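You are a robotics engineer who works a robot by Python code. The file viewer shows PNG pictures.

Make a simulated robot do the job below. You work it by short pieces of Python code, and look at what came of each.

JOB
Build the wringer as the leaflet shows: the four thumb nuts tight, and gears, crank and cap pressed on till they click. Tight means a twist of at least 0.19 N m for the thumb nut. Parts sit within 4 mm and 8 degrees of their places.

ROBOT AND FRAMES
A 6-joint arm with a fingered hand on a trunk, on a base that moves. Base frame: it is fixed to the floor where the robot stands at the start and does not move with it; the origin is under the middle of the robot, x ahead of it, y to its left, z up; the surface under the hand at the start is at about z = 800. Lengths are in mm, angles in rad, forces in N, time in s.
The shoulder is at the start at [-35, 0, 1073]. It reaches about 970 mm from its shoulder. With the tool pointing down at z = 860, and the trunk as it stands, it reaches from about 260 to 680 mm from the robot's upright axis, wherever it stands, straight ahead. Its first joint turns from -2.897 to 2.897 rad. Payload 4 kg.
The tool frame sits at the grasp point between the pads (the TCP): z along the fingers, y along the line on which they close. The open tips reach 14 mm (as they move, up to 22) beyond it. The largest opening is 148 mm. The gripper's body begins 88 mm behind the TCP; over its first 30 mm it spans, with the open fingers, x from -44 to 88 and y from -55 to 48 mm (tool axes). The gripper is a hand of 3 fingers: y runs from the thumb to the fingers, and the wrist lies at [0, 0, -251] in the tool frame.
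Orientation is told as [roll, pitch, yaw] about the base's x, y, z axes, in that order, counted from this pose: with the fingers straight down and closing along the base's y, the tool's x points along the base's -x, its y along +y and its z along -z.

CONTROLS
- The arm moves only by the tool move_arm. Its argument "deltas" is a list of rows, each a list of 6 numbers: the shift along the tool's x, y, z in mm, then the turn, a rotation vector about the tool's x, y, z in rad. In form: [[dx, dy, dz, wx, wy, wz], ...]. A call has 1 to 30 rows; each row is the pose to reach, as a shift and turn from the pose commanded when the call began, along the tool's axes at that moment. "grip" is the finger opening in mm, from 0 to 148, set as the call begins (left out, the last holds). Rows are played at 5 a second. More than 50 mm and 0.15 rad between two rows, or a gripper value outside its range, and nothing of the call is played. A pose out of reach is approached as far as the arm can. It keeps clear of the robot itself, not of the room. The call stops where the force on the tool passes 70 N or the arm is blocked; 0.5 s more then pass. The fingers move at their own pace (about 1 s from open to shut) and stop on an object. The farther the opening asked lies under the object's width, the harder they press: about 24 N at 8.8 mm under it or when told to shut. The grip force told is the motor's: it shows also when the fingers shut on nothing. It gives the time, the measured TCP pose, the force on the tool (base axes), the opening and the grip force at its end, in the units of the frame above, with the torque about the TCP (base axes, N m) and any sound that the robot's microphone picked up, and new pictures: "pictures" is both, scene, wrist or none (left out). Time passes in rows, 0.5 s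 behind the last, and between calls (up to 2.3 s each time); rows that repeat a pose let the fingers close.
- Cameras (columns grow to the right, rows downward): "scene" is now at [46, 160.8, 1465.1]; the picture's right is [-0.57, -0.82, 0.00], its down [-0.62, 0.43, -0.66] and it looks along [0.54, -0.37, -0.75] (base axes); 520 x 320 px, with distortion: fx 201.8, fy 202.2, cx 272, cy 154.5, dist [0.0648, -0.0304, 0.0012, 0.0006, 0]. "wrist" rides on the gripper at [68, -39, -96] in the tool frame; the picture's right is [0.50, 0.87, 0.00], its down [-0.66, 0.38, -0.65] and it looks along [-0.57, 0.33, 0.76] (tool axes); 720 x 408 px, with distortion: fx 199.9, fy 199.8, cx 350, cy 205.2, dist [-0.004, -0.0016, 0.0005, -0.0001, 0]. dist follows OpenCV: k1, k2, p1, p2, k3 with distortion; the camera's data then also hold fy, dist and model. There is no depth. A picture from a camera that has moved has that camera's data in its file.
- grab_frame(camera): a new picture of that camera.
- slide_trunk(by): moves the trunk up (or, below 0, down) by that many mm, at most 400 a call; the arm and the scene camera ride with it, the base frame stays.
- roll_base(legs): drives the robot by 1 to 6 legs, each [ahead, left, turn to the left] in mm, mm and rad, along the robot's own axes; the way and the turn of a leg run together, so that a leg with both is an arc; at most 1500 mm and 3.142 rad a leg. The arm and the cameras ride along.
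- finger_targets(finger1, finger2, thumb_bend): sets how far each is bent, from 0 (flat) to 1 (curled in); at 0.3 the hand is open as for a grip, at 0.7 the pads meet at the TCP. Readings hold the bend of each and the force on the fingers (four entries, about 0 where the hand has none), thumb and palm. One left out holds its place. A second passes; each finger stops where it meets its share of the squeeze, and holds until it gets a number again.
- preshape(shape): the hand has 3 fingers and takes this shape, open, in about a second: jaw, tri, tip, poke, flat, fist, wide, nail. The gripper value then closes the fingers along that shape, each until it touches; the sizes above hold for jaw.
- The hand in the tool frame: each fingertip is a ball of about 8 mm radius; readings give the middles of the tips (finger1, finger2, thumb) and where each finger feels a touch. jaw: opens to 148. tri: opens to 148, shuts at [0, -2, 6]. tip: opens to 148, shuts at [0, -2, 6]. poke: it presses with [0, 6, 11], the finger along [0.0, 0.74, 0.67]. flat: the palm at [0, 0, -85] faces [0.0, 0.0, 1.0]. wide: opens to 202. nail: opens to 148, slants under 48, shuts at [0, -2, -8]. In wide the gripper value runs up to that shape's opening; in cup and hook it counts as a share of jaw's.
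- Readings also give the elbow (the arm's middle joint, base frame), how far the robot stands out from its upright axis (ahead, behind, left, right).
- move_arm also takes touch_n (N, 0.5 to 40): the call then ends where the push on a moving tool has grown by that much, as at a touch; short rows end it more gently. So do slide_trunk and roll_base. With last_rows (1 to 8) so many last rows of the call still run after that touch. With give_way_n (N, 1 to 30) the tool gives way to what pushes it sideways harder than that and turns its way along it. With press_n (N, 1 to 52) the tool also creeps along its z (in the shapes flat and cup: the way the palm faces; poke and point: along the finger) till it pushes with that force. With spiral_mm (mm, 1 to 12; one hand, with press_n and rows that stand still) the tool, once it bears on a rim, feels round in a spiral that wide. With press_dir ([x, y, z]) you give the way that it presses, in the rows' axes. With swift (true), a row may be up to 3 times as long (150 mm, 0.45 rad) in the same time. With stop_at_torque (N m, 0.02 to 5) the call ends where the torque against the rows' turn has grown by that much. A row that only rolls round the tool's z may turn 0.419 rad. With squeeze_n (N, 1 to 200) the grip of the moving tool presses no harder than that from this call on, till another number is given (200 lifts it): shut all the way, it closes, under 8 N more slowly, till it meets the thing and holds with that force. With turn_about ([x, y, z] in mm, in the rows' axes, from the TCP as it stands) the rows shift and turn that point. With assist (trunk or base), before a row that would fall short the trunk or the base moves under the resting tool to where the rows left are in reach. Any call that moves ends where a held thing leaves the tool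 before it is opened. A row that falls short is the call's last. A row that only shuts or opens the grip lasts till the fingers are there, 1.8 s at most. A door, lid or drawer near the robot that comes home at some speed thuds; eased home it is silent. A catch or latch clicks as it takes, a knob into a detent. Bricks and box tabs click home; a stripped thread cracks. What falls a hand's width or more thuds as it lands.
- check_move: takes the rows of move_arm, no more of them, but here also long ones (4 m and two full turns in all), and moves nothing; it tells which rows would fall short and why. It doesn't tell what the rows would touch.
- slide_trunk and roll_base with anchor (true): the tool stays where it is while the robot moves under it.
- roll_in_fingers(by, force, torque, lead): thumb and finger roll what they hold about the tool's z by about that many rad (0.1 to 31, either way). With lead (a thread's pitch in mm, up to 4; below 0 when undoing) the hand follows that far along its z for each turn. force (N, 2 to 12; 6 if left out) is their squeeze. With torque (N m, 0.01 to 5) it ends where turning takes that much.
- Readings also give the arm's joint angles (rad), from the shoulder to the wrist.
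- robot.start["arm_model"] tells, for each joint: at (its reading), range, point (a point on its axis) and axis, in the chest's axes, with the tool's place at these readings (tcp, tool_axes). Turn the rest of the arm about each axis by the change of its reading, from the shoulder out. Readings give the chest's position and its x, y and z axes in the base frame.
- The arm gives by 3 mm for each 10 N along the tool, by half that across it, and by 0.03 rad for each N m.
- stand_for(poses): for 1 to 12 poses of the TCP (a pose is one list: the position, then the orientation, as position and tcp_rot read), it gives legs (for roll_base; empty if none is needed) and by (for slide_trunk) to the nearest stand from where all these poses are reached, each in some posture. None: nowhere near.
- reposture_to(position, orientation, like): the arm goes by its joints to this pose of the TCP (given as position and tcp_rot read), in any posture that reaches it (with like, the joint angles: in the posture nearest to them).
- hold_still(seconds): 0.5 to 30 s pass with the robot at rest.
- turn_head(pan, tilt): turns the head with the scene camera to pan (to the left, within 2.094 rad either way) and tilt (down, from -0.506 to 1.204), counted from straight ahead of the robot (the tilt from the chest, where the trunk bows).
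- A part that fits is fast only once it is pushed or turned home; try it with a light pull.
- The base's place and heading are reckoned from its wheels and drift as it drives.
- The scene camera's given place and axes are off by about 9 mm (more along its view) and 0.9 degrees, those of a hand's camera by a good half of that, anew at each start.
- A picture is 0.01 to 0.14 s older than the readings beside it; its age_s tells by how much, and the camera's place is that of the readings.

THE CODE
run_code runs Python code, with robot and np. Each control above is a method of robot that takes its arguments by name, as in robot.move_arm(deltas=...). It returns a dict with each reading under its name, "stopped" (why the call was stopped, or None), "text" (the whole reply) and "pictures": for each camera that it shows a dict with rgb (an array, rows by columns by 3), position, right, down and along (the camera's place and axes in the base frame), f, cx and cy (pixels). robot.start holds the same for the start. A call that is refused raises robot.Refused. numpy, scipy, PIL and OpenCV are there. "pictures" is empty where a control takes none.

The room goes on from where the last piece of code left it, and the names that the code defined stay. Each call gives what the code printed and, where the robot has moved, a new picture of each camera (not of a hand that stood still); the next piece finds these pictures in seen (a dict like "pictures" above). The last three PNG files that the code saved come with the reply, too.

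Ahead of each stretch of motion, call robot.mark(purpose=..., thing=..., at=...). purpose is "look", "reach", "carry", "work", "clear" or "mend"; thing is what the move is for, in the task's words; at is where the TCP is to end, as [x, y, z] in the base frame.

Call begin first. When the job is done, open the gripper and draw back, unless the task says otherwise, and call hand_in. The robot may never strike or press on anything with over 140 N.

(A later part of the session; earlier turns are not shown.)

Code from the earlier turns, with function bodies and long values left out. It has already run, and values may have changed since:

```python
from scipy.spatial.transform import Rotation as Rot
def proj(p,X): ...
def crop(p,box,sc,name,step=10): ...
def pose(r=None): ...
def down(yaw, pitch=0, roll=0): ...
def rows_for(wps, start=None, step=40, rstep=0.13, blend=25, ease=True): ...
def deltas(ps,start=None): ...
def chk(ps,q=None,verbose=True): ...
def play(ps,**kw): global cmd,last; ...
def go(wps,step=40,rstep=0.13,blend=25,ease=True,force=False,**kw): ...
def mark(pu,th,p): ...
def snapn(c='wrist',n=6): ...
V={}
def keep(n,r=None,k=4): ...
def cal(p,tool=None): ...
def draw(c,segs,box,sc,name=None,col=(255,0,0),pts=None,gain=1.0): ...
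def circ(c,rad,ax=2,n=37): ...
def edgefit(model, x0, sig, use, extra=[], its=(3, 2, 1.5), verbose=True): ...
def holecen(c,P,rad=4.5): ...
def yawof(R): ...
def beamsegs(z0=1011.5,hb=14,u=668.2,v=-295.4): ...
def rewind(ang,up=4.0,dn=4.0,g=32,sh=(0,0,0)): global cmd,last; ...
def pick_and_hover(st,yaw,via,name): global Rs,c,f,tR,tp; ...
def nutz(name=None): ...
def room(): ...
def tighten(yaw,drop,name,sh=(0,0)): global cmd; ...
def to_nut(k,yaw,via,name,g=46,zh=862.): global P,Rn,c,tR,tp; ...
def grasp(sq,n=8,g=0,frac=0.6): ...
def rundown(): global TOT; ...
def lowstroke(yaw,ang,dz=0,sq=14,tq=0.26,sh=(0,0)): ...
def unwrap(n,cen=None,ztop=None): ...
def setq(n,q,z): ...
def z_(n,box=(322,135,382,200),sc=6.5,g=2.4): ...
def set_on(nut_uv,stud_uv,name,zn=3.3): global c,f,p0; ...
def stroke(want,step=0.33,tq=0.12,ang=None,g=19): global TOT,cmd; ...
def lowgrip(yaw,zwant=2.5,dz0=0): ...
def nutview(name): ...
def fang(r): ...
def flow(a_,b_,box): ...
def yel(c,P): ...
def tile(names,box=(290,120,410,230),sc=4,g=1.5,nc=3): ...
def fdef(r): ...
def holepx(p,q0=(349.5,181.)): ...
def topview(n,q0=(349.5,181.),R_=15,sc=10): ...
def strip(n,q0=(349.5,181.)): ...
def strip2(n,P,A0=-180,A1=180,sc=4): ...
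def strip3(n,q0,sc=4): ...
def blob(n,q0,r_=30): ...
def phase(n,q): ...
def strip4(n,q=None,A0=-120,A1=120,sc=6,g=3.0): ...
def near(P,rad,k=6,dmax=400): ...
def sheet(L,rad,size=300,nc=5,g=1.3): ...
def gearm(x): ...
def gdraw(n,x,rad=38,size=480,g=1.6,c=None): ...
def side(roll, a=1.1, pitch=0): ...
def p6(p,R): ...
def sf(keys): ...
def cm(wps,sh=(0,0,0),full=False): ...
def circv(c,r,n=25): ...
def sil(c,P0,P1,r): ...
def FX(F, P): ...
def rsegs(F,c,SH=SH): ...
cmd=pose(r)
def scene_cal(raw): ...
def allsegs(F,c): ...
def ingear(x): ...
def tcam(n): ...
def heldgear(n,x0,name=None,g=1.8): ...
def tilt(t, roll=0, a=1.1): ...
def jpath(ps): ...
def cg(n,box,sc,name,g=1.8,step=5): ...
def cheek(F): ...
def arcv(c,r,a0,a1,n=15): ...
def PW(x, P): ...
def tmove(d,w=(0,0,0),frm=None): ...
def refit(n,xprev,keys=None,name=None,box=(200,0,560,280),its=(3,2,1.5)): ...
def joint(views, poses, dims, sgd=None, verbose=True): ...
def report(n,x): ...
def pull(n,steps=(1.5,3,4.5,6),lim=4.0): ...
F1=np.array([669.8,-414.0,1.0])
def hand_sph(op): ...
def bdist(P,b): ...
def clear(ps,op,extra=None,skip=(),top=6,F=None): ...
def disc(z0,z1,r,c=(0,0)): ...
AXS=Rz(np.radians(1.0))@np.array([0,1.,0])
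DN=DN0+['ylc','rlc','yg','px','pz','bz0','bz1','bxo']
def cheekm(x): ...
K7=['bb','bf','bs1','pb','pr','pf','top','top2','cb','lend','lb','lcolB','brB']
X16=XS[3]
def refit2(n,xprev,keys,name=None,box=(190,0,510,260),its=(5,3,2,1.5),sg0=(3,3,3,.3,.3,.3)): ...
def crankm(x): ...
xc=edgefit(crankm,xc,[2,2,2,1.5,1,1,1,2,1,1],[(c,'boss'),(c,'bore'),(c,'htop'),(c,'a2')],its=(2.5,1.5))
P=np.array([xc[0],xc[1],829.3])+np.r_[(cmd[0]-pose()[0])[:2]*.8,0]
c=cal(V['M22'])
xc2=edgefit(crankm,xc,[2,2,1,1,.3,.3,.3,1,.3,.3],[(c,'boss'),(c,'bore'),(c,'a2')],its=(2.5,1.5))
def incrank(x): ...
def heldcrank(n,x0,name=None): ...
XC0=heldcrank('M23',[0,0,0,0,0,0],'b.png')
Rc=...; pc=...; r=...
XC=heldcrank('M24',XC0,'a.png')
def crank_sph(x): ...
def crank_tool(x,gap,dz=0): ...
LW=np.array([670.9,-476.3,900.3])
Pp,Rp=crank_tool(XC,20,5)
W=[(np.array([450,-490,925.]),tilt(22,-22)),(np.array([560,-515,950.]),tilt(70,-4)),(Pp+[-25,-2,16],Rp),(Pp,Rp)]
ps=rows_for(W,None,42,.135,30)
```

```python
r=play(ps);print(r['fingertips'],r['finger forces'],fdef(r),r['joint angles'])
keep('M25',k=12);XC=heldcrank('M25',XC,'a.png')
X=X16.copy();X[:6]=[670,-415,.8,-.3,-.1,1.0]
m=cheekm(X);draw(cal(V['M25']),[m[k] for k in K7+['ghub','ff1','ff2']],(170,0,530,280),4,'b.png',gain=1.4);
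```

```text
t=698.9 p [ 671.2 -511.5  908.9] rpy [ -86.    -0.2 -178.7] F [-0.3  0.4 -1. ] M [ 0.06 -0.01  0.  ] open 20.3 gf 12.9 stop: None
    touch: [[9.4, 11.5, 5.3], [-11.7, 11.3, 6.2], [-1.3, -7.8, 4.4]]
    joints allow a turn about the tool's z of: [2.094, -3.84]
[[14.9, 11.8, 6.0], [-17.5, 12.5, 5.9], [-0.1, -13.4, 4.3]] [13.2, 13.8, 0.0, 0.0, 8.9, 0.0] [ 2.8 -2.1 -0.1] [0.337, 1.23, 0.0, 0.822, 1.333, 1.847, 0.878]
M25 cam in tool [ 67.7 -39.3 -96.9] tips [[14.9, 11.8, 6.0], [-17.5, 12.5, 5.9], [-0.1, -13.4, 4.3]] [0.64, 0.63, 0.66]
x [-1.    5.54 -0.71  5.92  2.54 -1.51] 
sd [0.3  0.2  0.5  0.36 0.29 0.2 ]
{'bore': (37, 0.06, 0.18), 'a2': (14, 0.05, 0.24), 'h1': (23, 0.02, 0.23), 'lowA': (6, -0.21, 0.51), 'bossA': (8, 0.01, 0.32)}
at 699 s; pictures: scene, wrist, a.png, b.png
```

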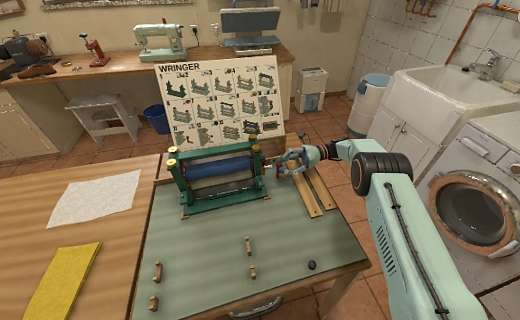

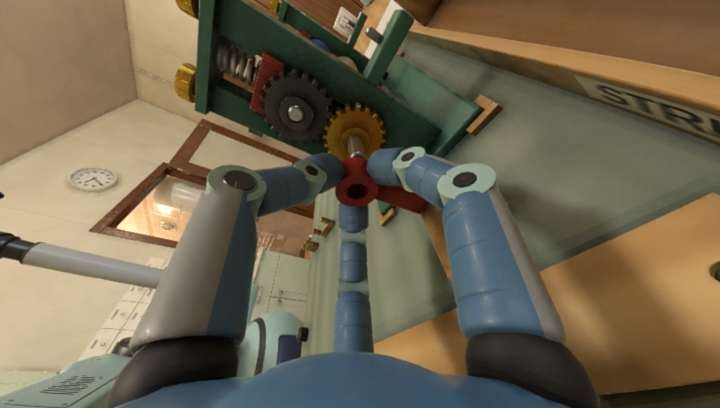

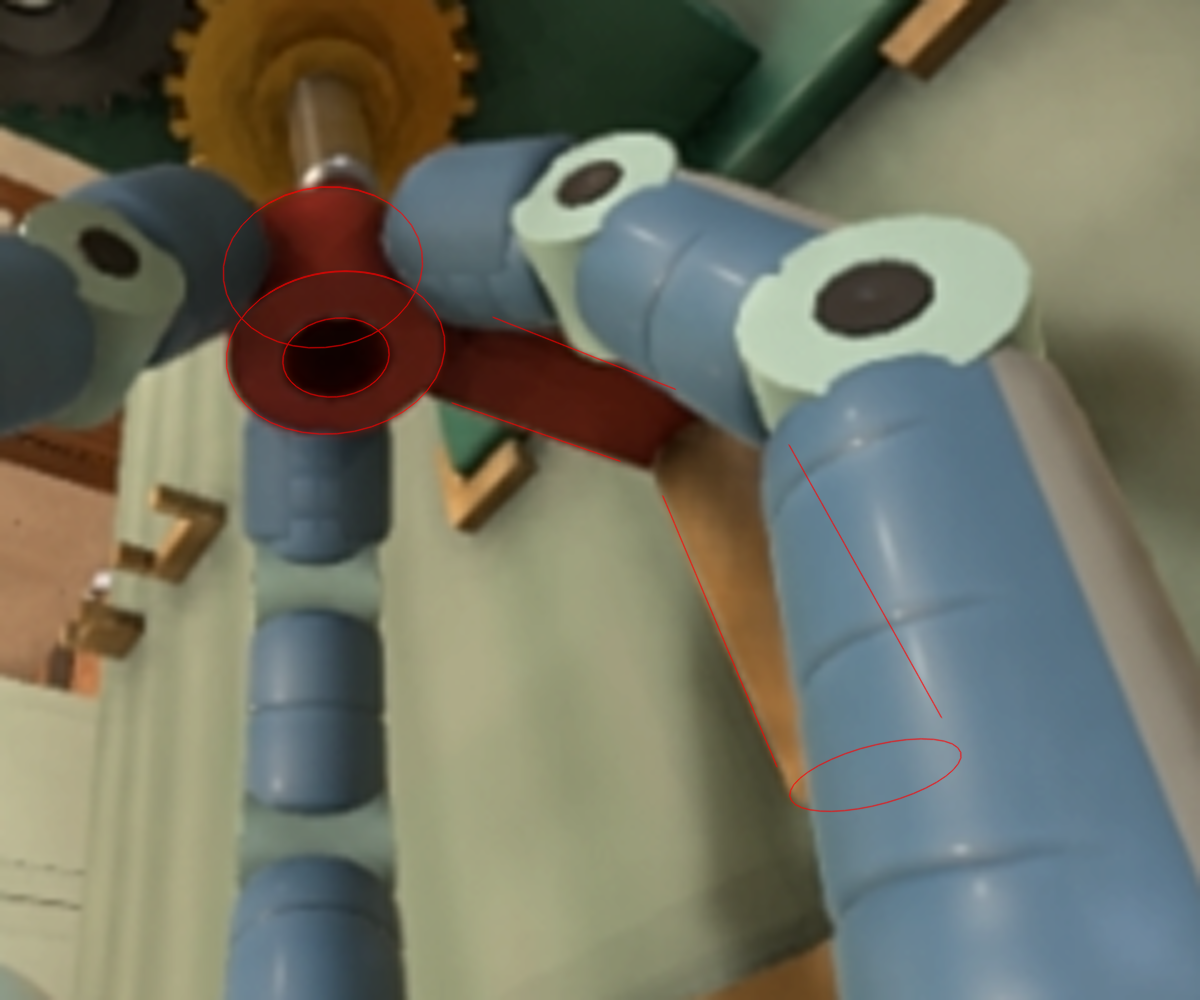

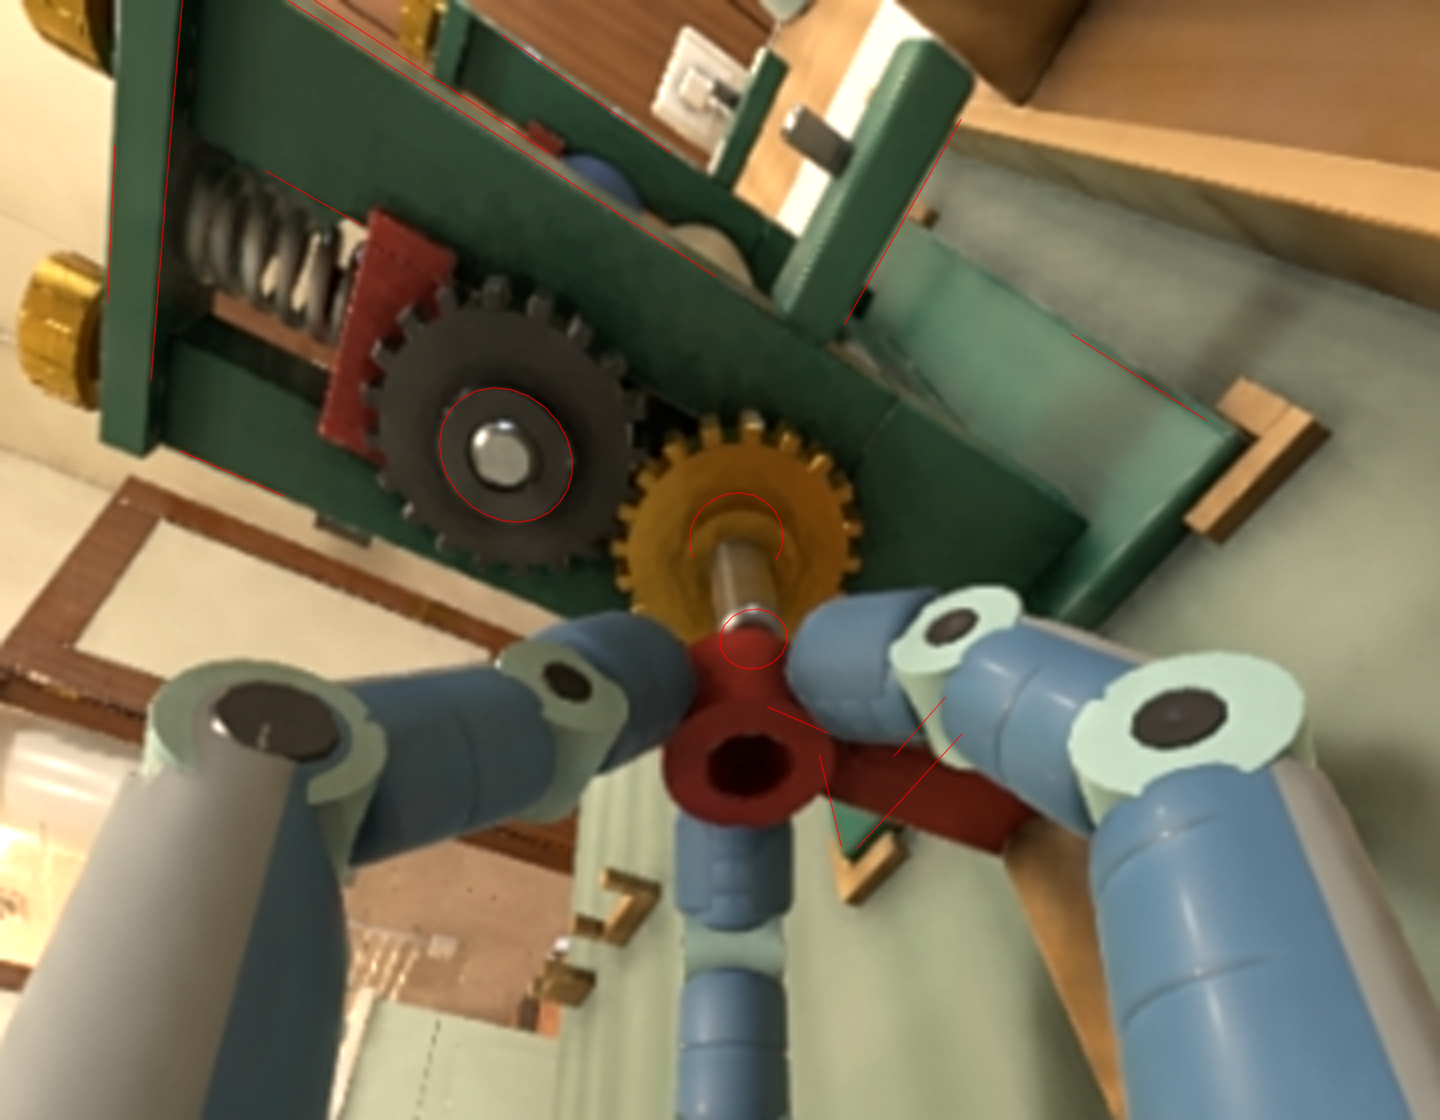

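```python
K25=['bb','bf','top2','pb','lb','brB','ghub','ff1']
x,o=refit2('M25',X,K25,'b.png',box=(170,0,530,280))
def align(n,x,Rk,pk,gap):
    # tool move that puts the part (bottom centre pk, axes Rk in the tool) on the shaft's axis, gap short of its end
    c=cal(V[n]);tp,tR=c['tool'];d=dict(zip(DN,x[6:]))
    E=tR.T@(PW(x,(d['xl'],d['yl'],d['zl']))-tp);Rf=tR.T@Rot.from_euler('xyz',x[3:6],degrees=True).as_matrix()@side(0,0)
    dR=Rf@Rk.T;dp=E-Rf[:,2]*gap-dR@pk
    print('move',dp.round(1),'turn',np.degrees(Rot.from_matrix(dR).as_rotvec()).round(1),'part bottom to shaft end (part axes)',(Rk.T@(E-pk)).round(1));return dp,Rot.from_matrix(dR).as_rotvec()
Rk=Rot.from_rotvec(np.radians(XC[3:6])).as_matrix();pk=XC[:3]+Rk@[0,0,16.6]
dp,w=align('M25',x,Rk,pk,3.5)
tgt=tmove(dp,w);ps=rows_for([tgt],None,9,.05);chk(ps);clear(ps,21,crank_sph(XC),skip=('handle',))
r=play(ps);print(r['fingertips'],r['finger forces'],fdef(r))
keep('M26',k=10);XC=heldcrank('M26',XC,'a.png')
x,o=refit2('M26',x,K25,'b.png',box=(170,0,530,280))
Rk=Rot.from_rotvec(np.radians(XC[3:6])).as_matrix();pk=XC[:3]+Rk@[0,0,16.6]
dp,w=align('M26',x,Rk,pk,1.5)
```

```text
M25 U [ 670.  -447.3  949.7] tool [  0.2 -45.1  61.2]
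M25 L [ 672.3 -478.1  900.7] tool [ 1.9  5.9 33.9]
   pose [ 670.32 -415.92    0.98   -0.75   -0.67    1.  ] axis in tool [ 0.006 -0.057  0.998]
move [ 2.8  1.5 14.8] turn [-2.7 -2.2  0.6] part bottom to shaft end (part axes) [ 1.3  4.  17.9]
rows 2 ik err 0.0 margins [2.54 0.83 0.75 1.55 0.17 2.09] qend [0.31 1.23 0.   0.79 1.29 1.83 0.92]
clearance: ['shaftL 2 (row 1, [-1.  5.  8.])', 'mat 10 (row 1, [ 2. 75. 19.])', 'leaflet 12 (row 1, [  72.  -42. -100.])', 'stand 12 (row 1, [  72.  -42. -100.])', 'boards 14 (row 0, [ -0.  76. -27.])', 'gearL 29 (row 1, [-1.  5.  8.])']
t=699.8 p [ 674.4 -496.4  904.7] rpy [ -83.5   -1.1 -177.1] F [ 0.1 -0.2 -0.7] M [ 0.03 -0.03 -0.01] open 19.9 gf 12.8 stop: None
    touch: [[10.2, 11.1, 5.8], [-12.2, 11.3, 6.0], [-1.6, -8.0, 4.9]]
    joints allow a turn about the tool's z of: [2.094, -3.84]
[[14.9, 11.8, 6.0], [-17.5, 12.5, 5.9], [0.1, -13.7, 5.5]] [13.1, 13.7, 0.0, 0.1, 8.2, 0.0] [ 2.8 -2.1  0.1]
M26 cam in tool [ 67.7 -39.5 -96.9] tips [[14.9, 11.8, 6.0], [-17.5, 12.5, 5.9], [0.1, -13.7, 5.5]] [0.64, 0.63, 0.66]
x [-0.73  5.18 -1.04  5.35  2.08 -1.19] 
sd [0.11 0.1  0.23 0.35 0.27 0.15]
{'bore': (37, -0.07, 0.24), 'a2': (14, 0.05, 0.33), 'h1': (23, 0.01, 0.18), 'lowA': (7, 0.02, 0.32), 'bossA': (7, -0.02, 0.31)}
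M26 U [ 670.3 -446.7  947.8] tool [ -2.5 -48.4  44.7]
M26 L [ 671.9 -476.8  898.4] tool [-1.4  4.1 20.3]
   pose [ 670.25 -414.93   -0.38    0.1    -0.04    0.97] axis in tool [ 0.034 -0.115  0.993]
move [-1.3  1.   3.3] turn [ 1.2 -0.1  0.1] part bottom to shaft end (part axes) [-1.4  0.9  4.7]
at 700 s; pictures: scene, wrist, a.png, b.png
```

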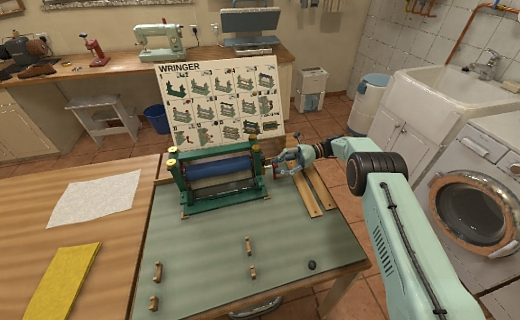

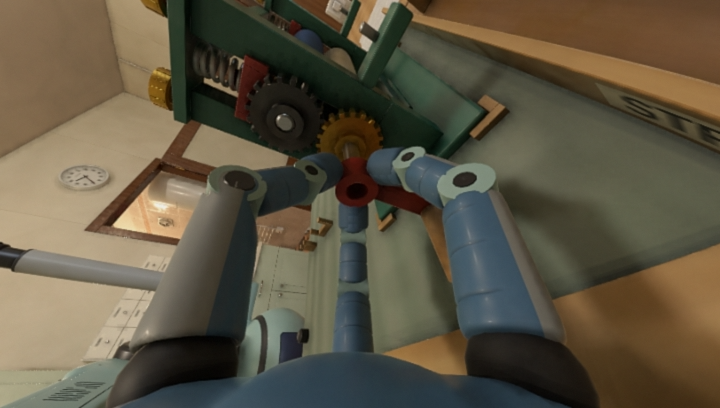

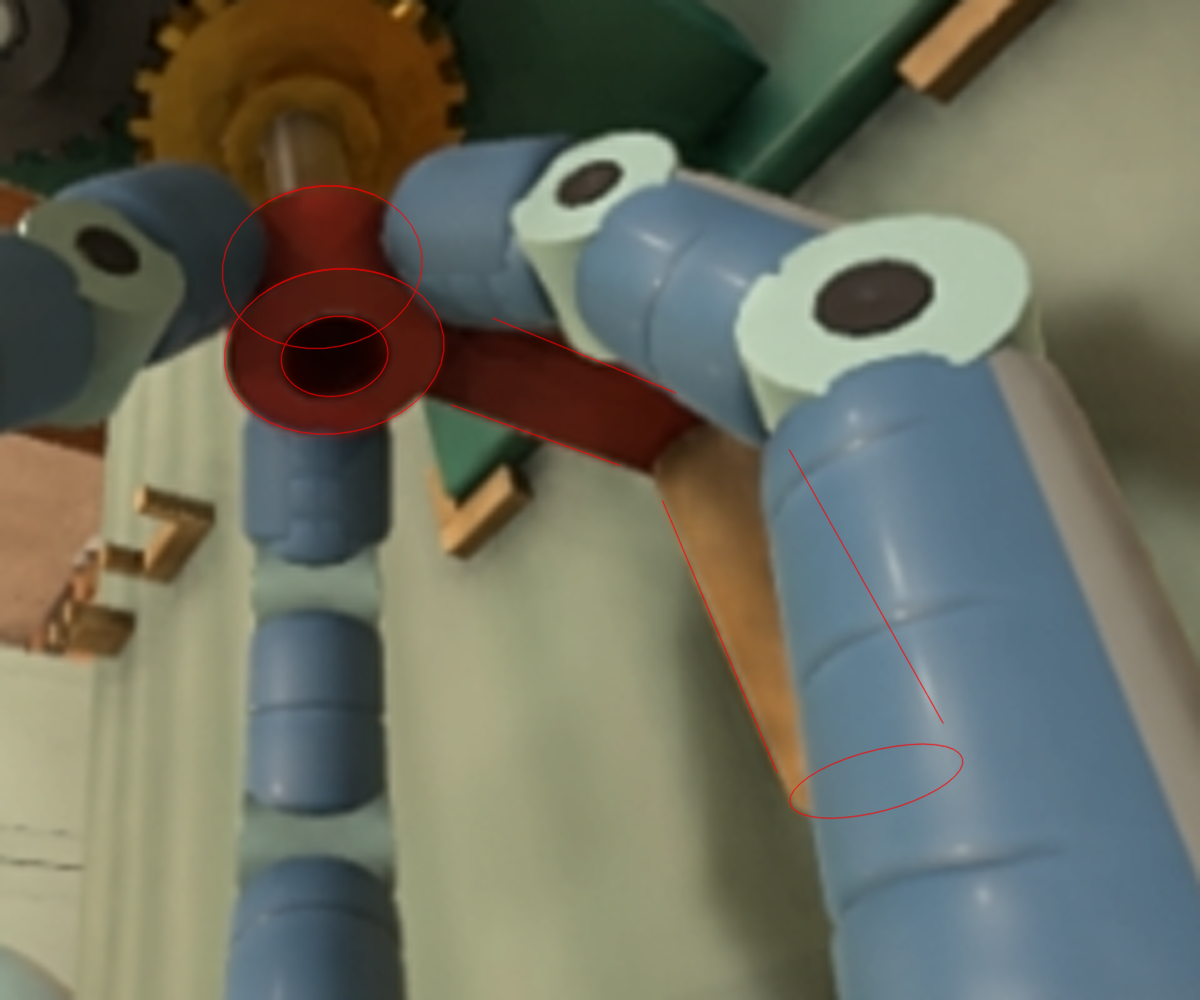

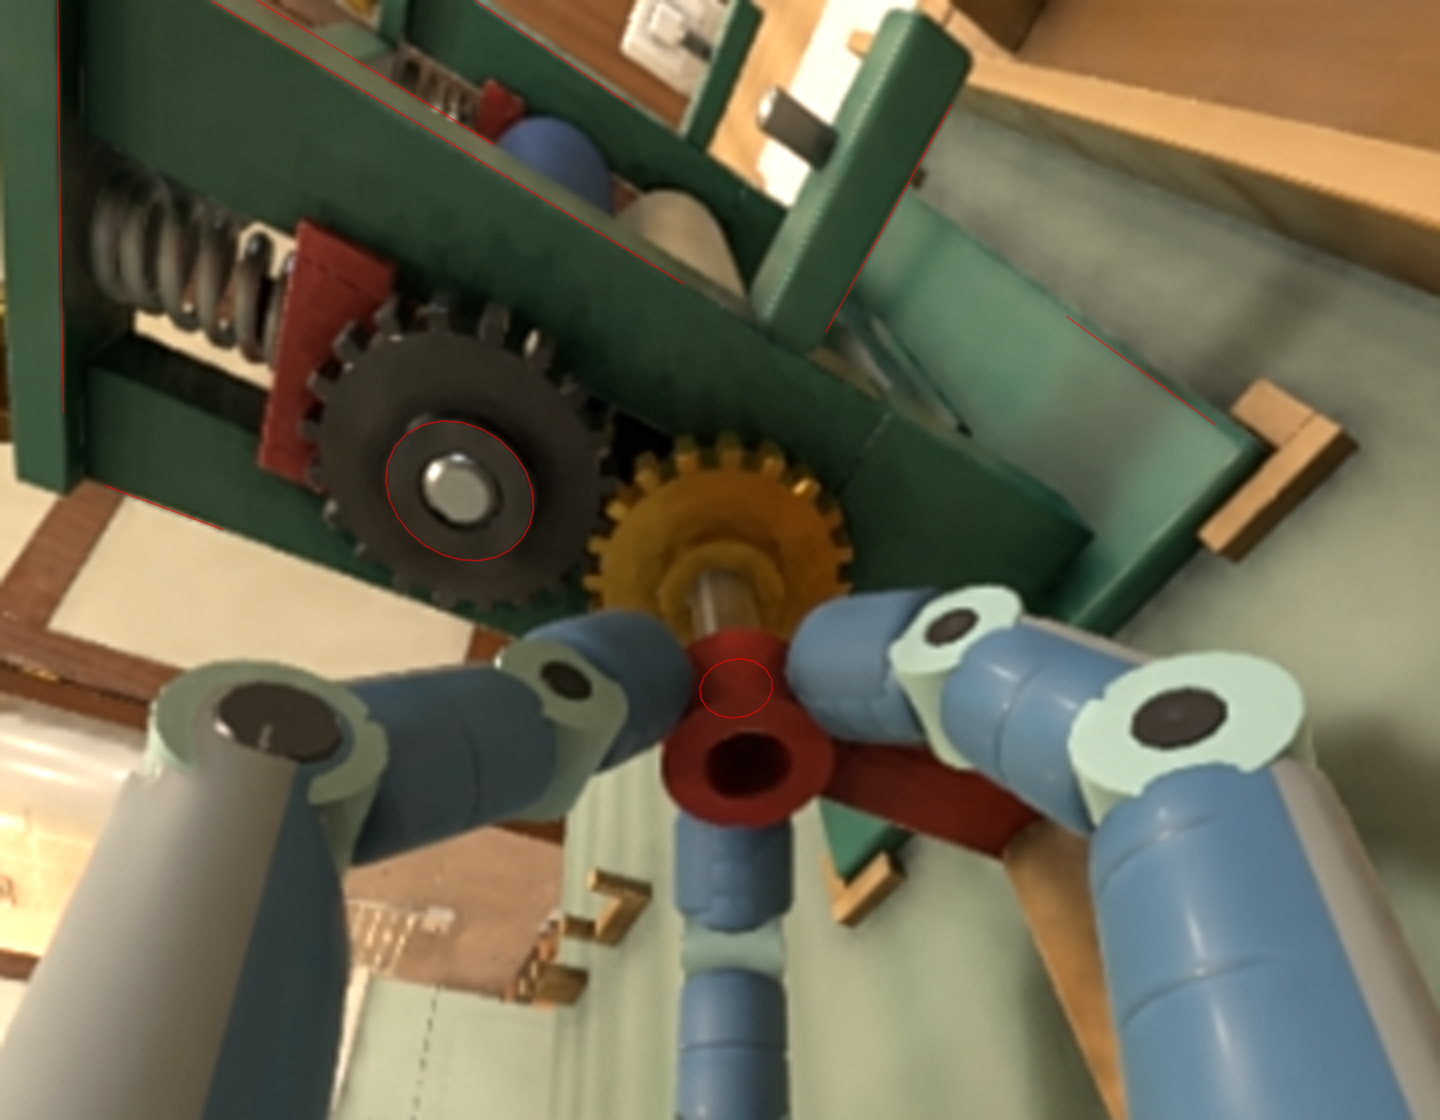

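```python
cheekm1=cheekm;CURC=[None]
def cheekm(x):
    d=dict(zip(DN,x[6:]));m=cheekm1(x);o,s,t=d['out'],d['slot'],d['ty'];L=lambda a,b:np.array([a,b],float)
    e={'yhub':arcv((d['xl'],d['ylc']-14.2,d['zl']),11.9,-70,130,15),'pr4':L((30,-d['by'],d['zb']),(62,-d['by'],d['zb'])),'cb2':L((15,-t,d['zb']),(38,-t,d['zb'])),'bb5':L((o,-t,828),(o,-t,870)),
       'ff5':L((-o,-t,935),(-o,-t,965)),'pf3':L((-d['bx'],-24,d['zb']),(-d['bx'],-5,d['zb']))}
    m.update({k:PW(x,v) for k,v in e.items()})
    if CURC[0] is not None:
        a,b=sil(CURC[0],PW(x,(d['xl'],-36,d['zl'])),PW(x,(d['xl'],-46,d['zl'])),6.0);m['s1']=a;m['s2']=b
    return m
K26=['bb','bf','top2','pb','lb','brB','ghub','ff1','yhub','pr4','cb2','bb5','pf3','s1','s2']
for n in('M25','M26'):
    CURC[0]=cal(V[n]);x,o=refit2(n,x,K26+(['ff5'] if n=='M25' else []),'b.png' if n=='M26' else 'a.png',box=(170,0,530,280),sg0=(3,3,3,.5,.5,.5))
dp,w=align('M26',x,Rk,pk,1.5)
```

```text
M25 U [ 669.7 -446.4  949.6] tool [ -0.2 -45.1  62.1]
M25 L [ 671.4 -476.6  900.2] tool [ 1.1  6.2 35.4]
   pose [ 669.69 -414.71    1.26   -0.08   -0.14    0.98] axis in tool [ 0.006 -0.068  0.998]
M26 U [ 670.3 -446.7  947.8] tool [ -2.4 -48.4  44.6]
M26 L [ 672.  -476.8  898.4] tool [-1.3  4.1 20.3]
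   pose [ 670.27 -414.97   -0.39    0.09   -0.04    0.98] axis in tool [ 0.034 -0.115  0.993]
move [-1.2  1.   3.2] turn [ 1.2 -0.1  0.1] part bottom to shaft end (part axes) [-1.4  0.9  4.7]
at 700 s; pictures: a.png, b.png
```

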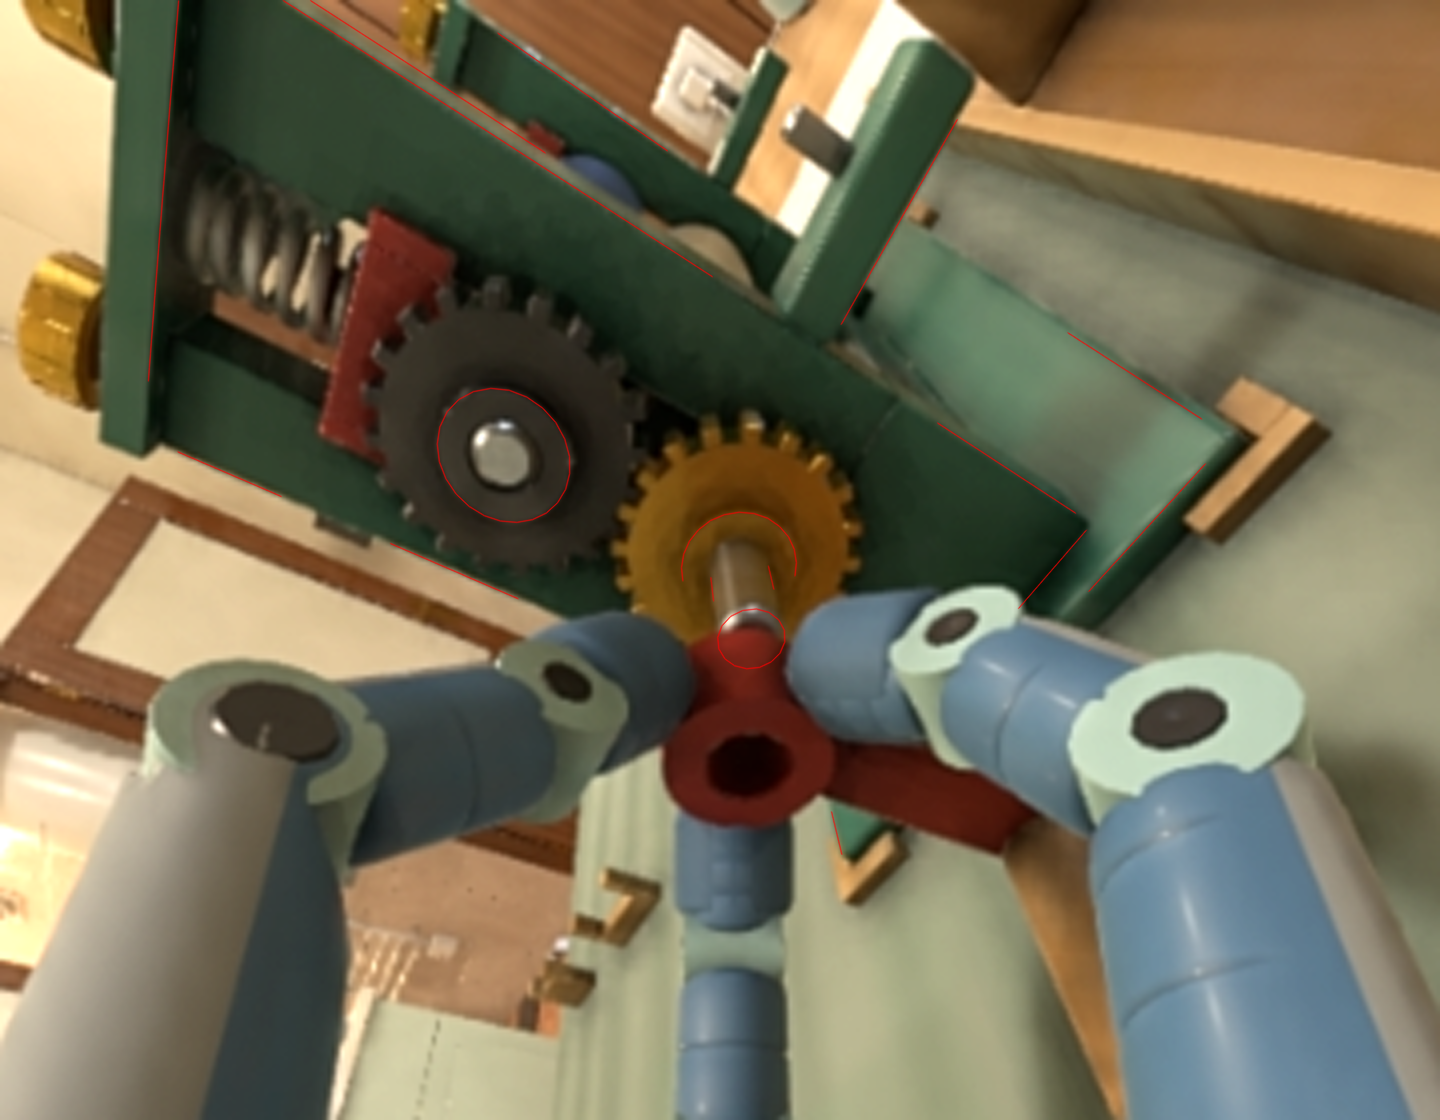

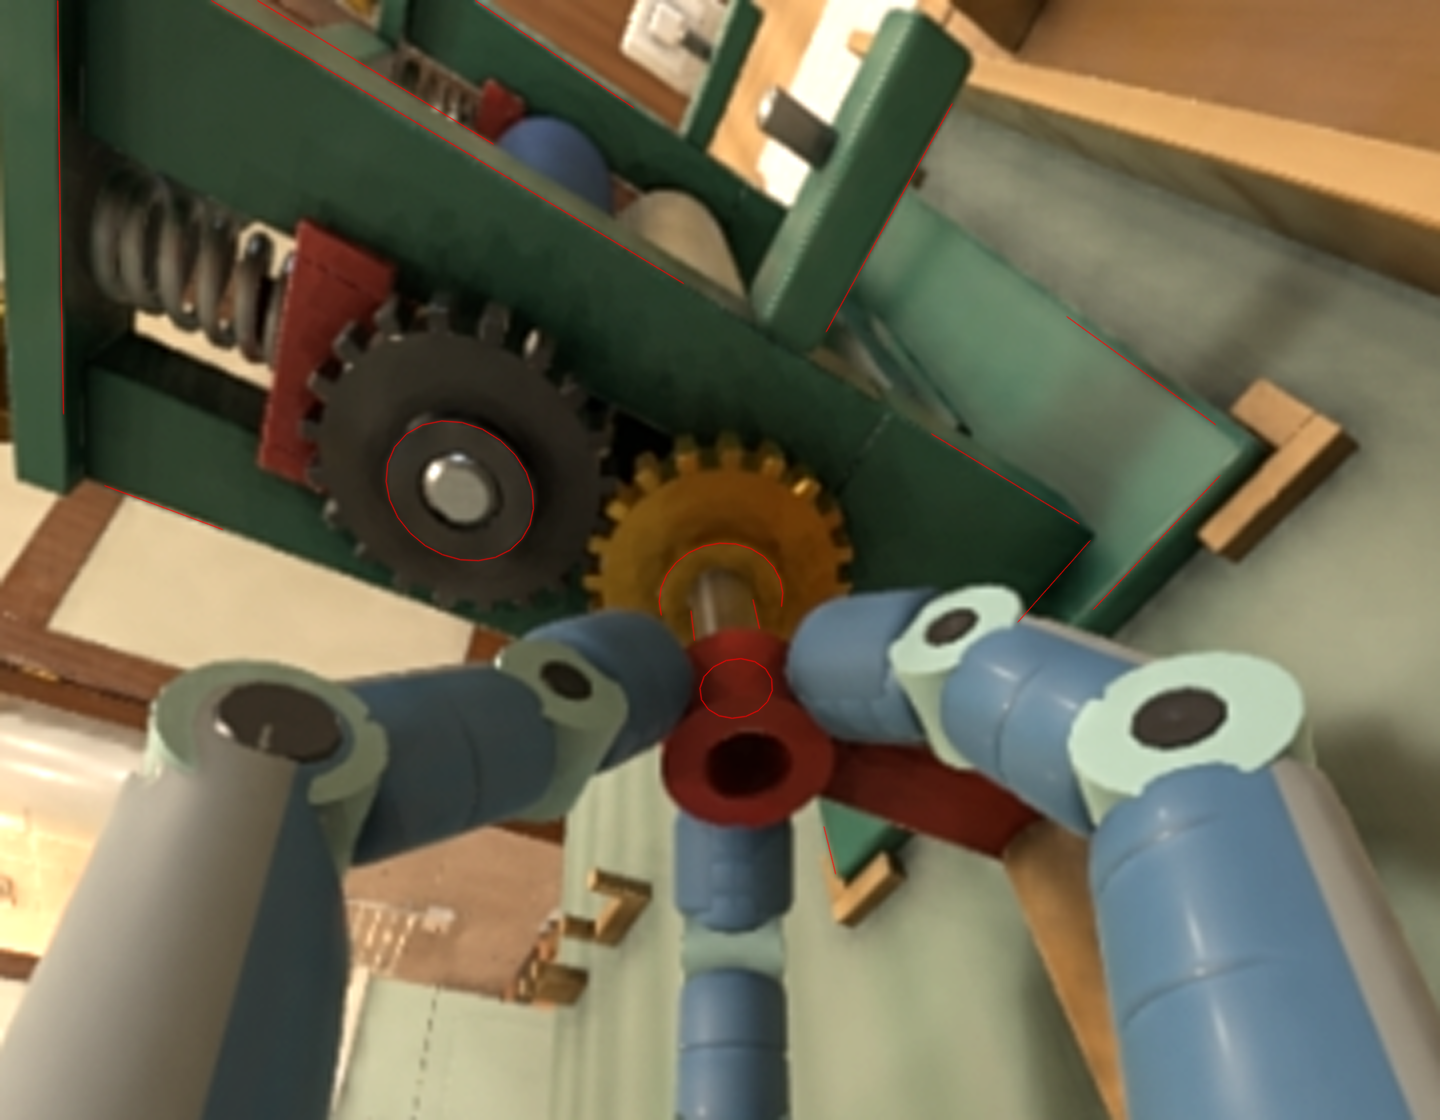

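```python
mark('work','crank',cmd[0]+AXS*33)
c1=tmove(dp,w);P0=pose()
axw=cmd[1]@o['ax'];print(axw)
ps=[(cmd[0]+(c1[0]-cmd[0])*.6,c1[1]),c1]+[(c1[0]+axw*z,c1[1]) for z in(1.5,3.5,6,9,13,17,21)]
clear(ps+[(c1[0]+axw*30,c1[1])],21,crank_sph(XC),skip=('handle','shaftL'))
r=play(ps,touch_n=4)
print('advance %.1f'%((pose()[0]-P0[0])@axw),r['fingertips'],r['finger forces'])
keep('M27',k=8);XC2=heldcrank('M27',XC,'a.png')
CURC[0]=cal(V['M27']);x,o=refit2('M27',x,K26[:-3]+['pf3'] if 0 else ['bb','bf','top2','pb','lb','brB','ghub','pr4','cb2','bb5'],'b.png',box=(170,0,530,280),sg0=(3,3,3,.5,.5,.5))
Rk=Rot.from_rotvec(np.radians(XC2[3:6])).as_matrix();pk=XC2[:3]+Rk@[0,0,16.6];_=align('M27',x,Rk,pk,0)
```

```text
[-0.02   1.    -0.006]
clearance: ['gearL -4 (row 9, [-0.  4.  7.])', 'gearU -1 (row 9, [  0. -18.   6.])', 'leaflet 2 (row 8, [  72.  -42. -100.])', 'stand 2 (row 8, [  72.  -42. -100.])', 'base 7 (row 9, [ 1. 75. 18.])', 'mat 9 (row 9, [ 1. 75. 18.])']
t=701.5 p [ 672.7 -490.   904.2] rpy [ -84.6   -1.3 -177. ] F [0.6 1.2 0.9] M [ 0.02  0.   -0.03] open 19.9 gf 12.2 stop: stopped in row 6: the force on the tool changed by as much as was asked; the commanded pose now lies on the row's line, as far along as the tool got
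    touch: [[10.2, 10.9, 6.2], [-11.5, 10.7, 6.8], [-0.9, -8.1, 5.1]]
    joints allow a turn about the tool's z of: [2.094, -3.84]
    stopped in row 6: the force on the tool changed by as much as was asked; the commanded pose now lies on the row's line, as far along as the tool got
advance 6.4 [[14.9, 11.8, 6.0], [-17.5, 12.5, 5.9], [-0.3, -14.0, 4.5]] [13.3, 13.1, 0.0, 0.1, 7.4, 0.1]
M27 cam in tool [ 68.7 -39.8 -96.2] tips [[14.9, 11.8, 6.0], [-17.5, 12.5, 5.9], [-0.3, -14.0, 4.5]] [0.64, 0.63, 0.66]
x [-0.67  5.08 -0.96  6.13  2.13 -1.39] 
sd [0.26 0.18 0.45 0.36 0.27 0.19]
{'bore': (37, -0.08, 0.32), 'a2': (14, 0.08, 0.4), 'h1': (23, 0.0, 0.18), 'lowA': (7, 0.09, 0.19), 'bossA': (8, -0.0, 0.38)}
M27 U [ 669.4 -446.9  949. ] tool [ -2.1 -48.6  38.9]
M27 L [ 671.1 -477.   899.5] tool [-0.9  3.5 13.5]
   pose [ 669.36 -415.11    0.73    0.07    0.05    1.01] axis in tool [ 0.034 -0.096  0.995]
move [-0.8 -0.  -2. ] turn [-0.7 -0.1  0.2] part bottom to shaft end (part axes) [-0.7 -0.1 -2.1]
at 702 s; pictures: scene, wrist, a.png, b.png
```

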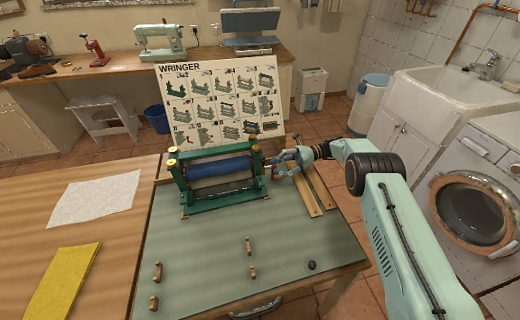

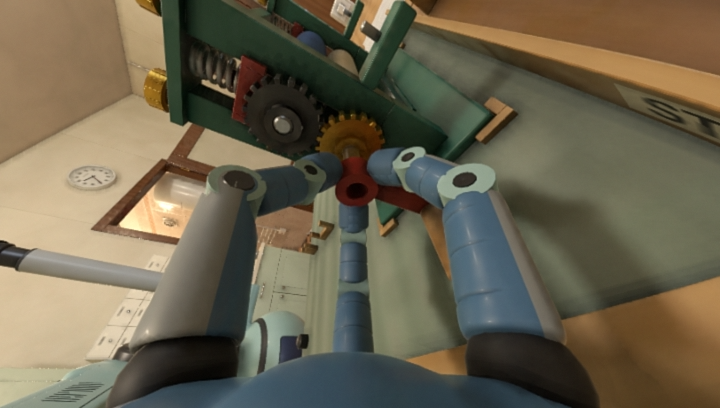

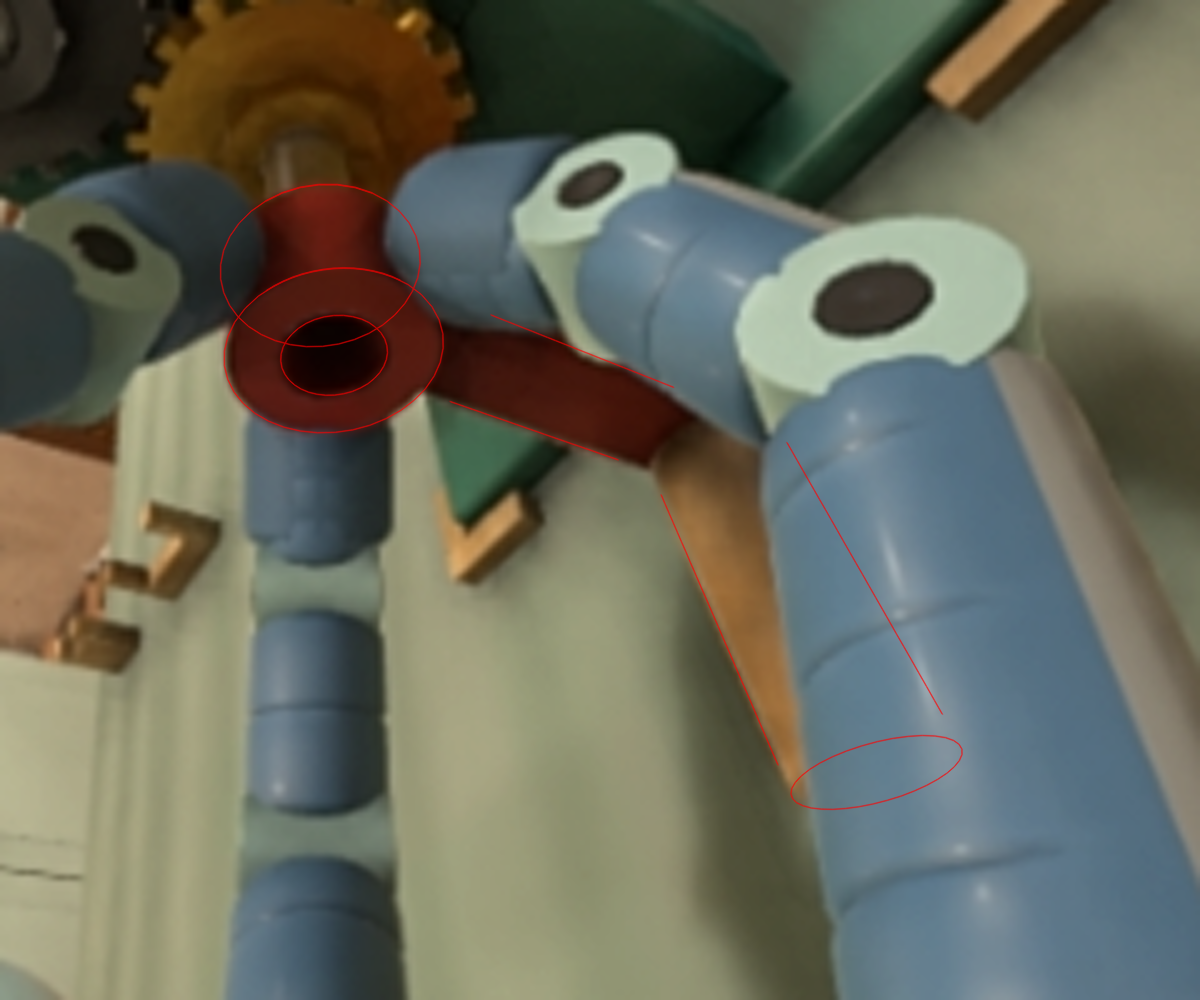

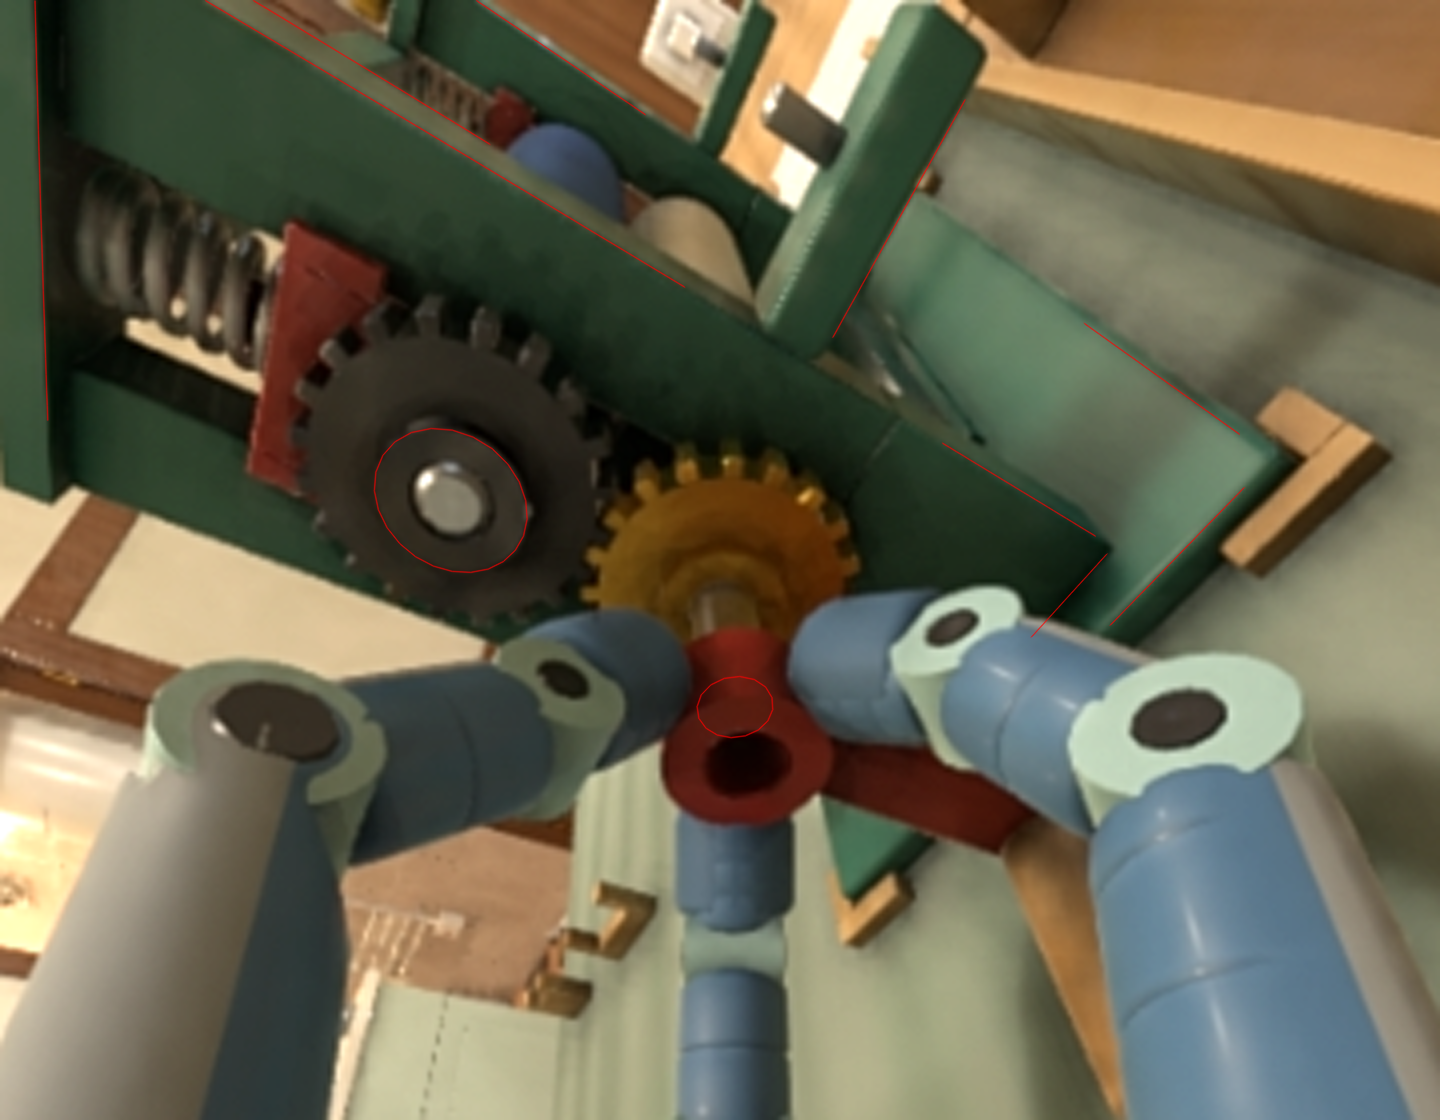

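```python
crop(V['M16'],(660,100,720,170),12,'a.png',5);crop(V['S13'],(265,115,305,160),18,'b.png',5)
V['S14']=snapn('scene',6);crop(V['S14'],(255,110,345,190),12,'c.png',5)
```

```text
at 702 s; pictures: a.png, b.png, c.png
```

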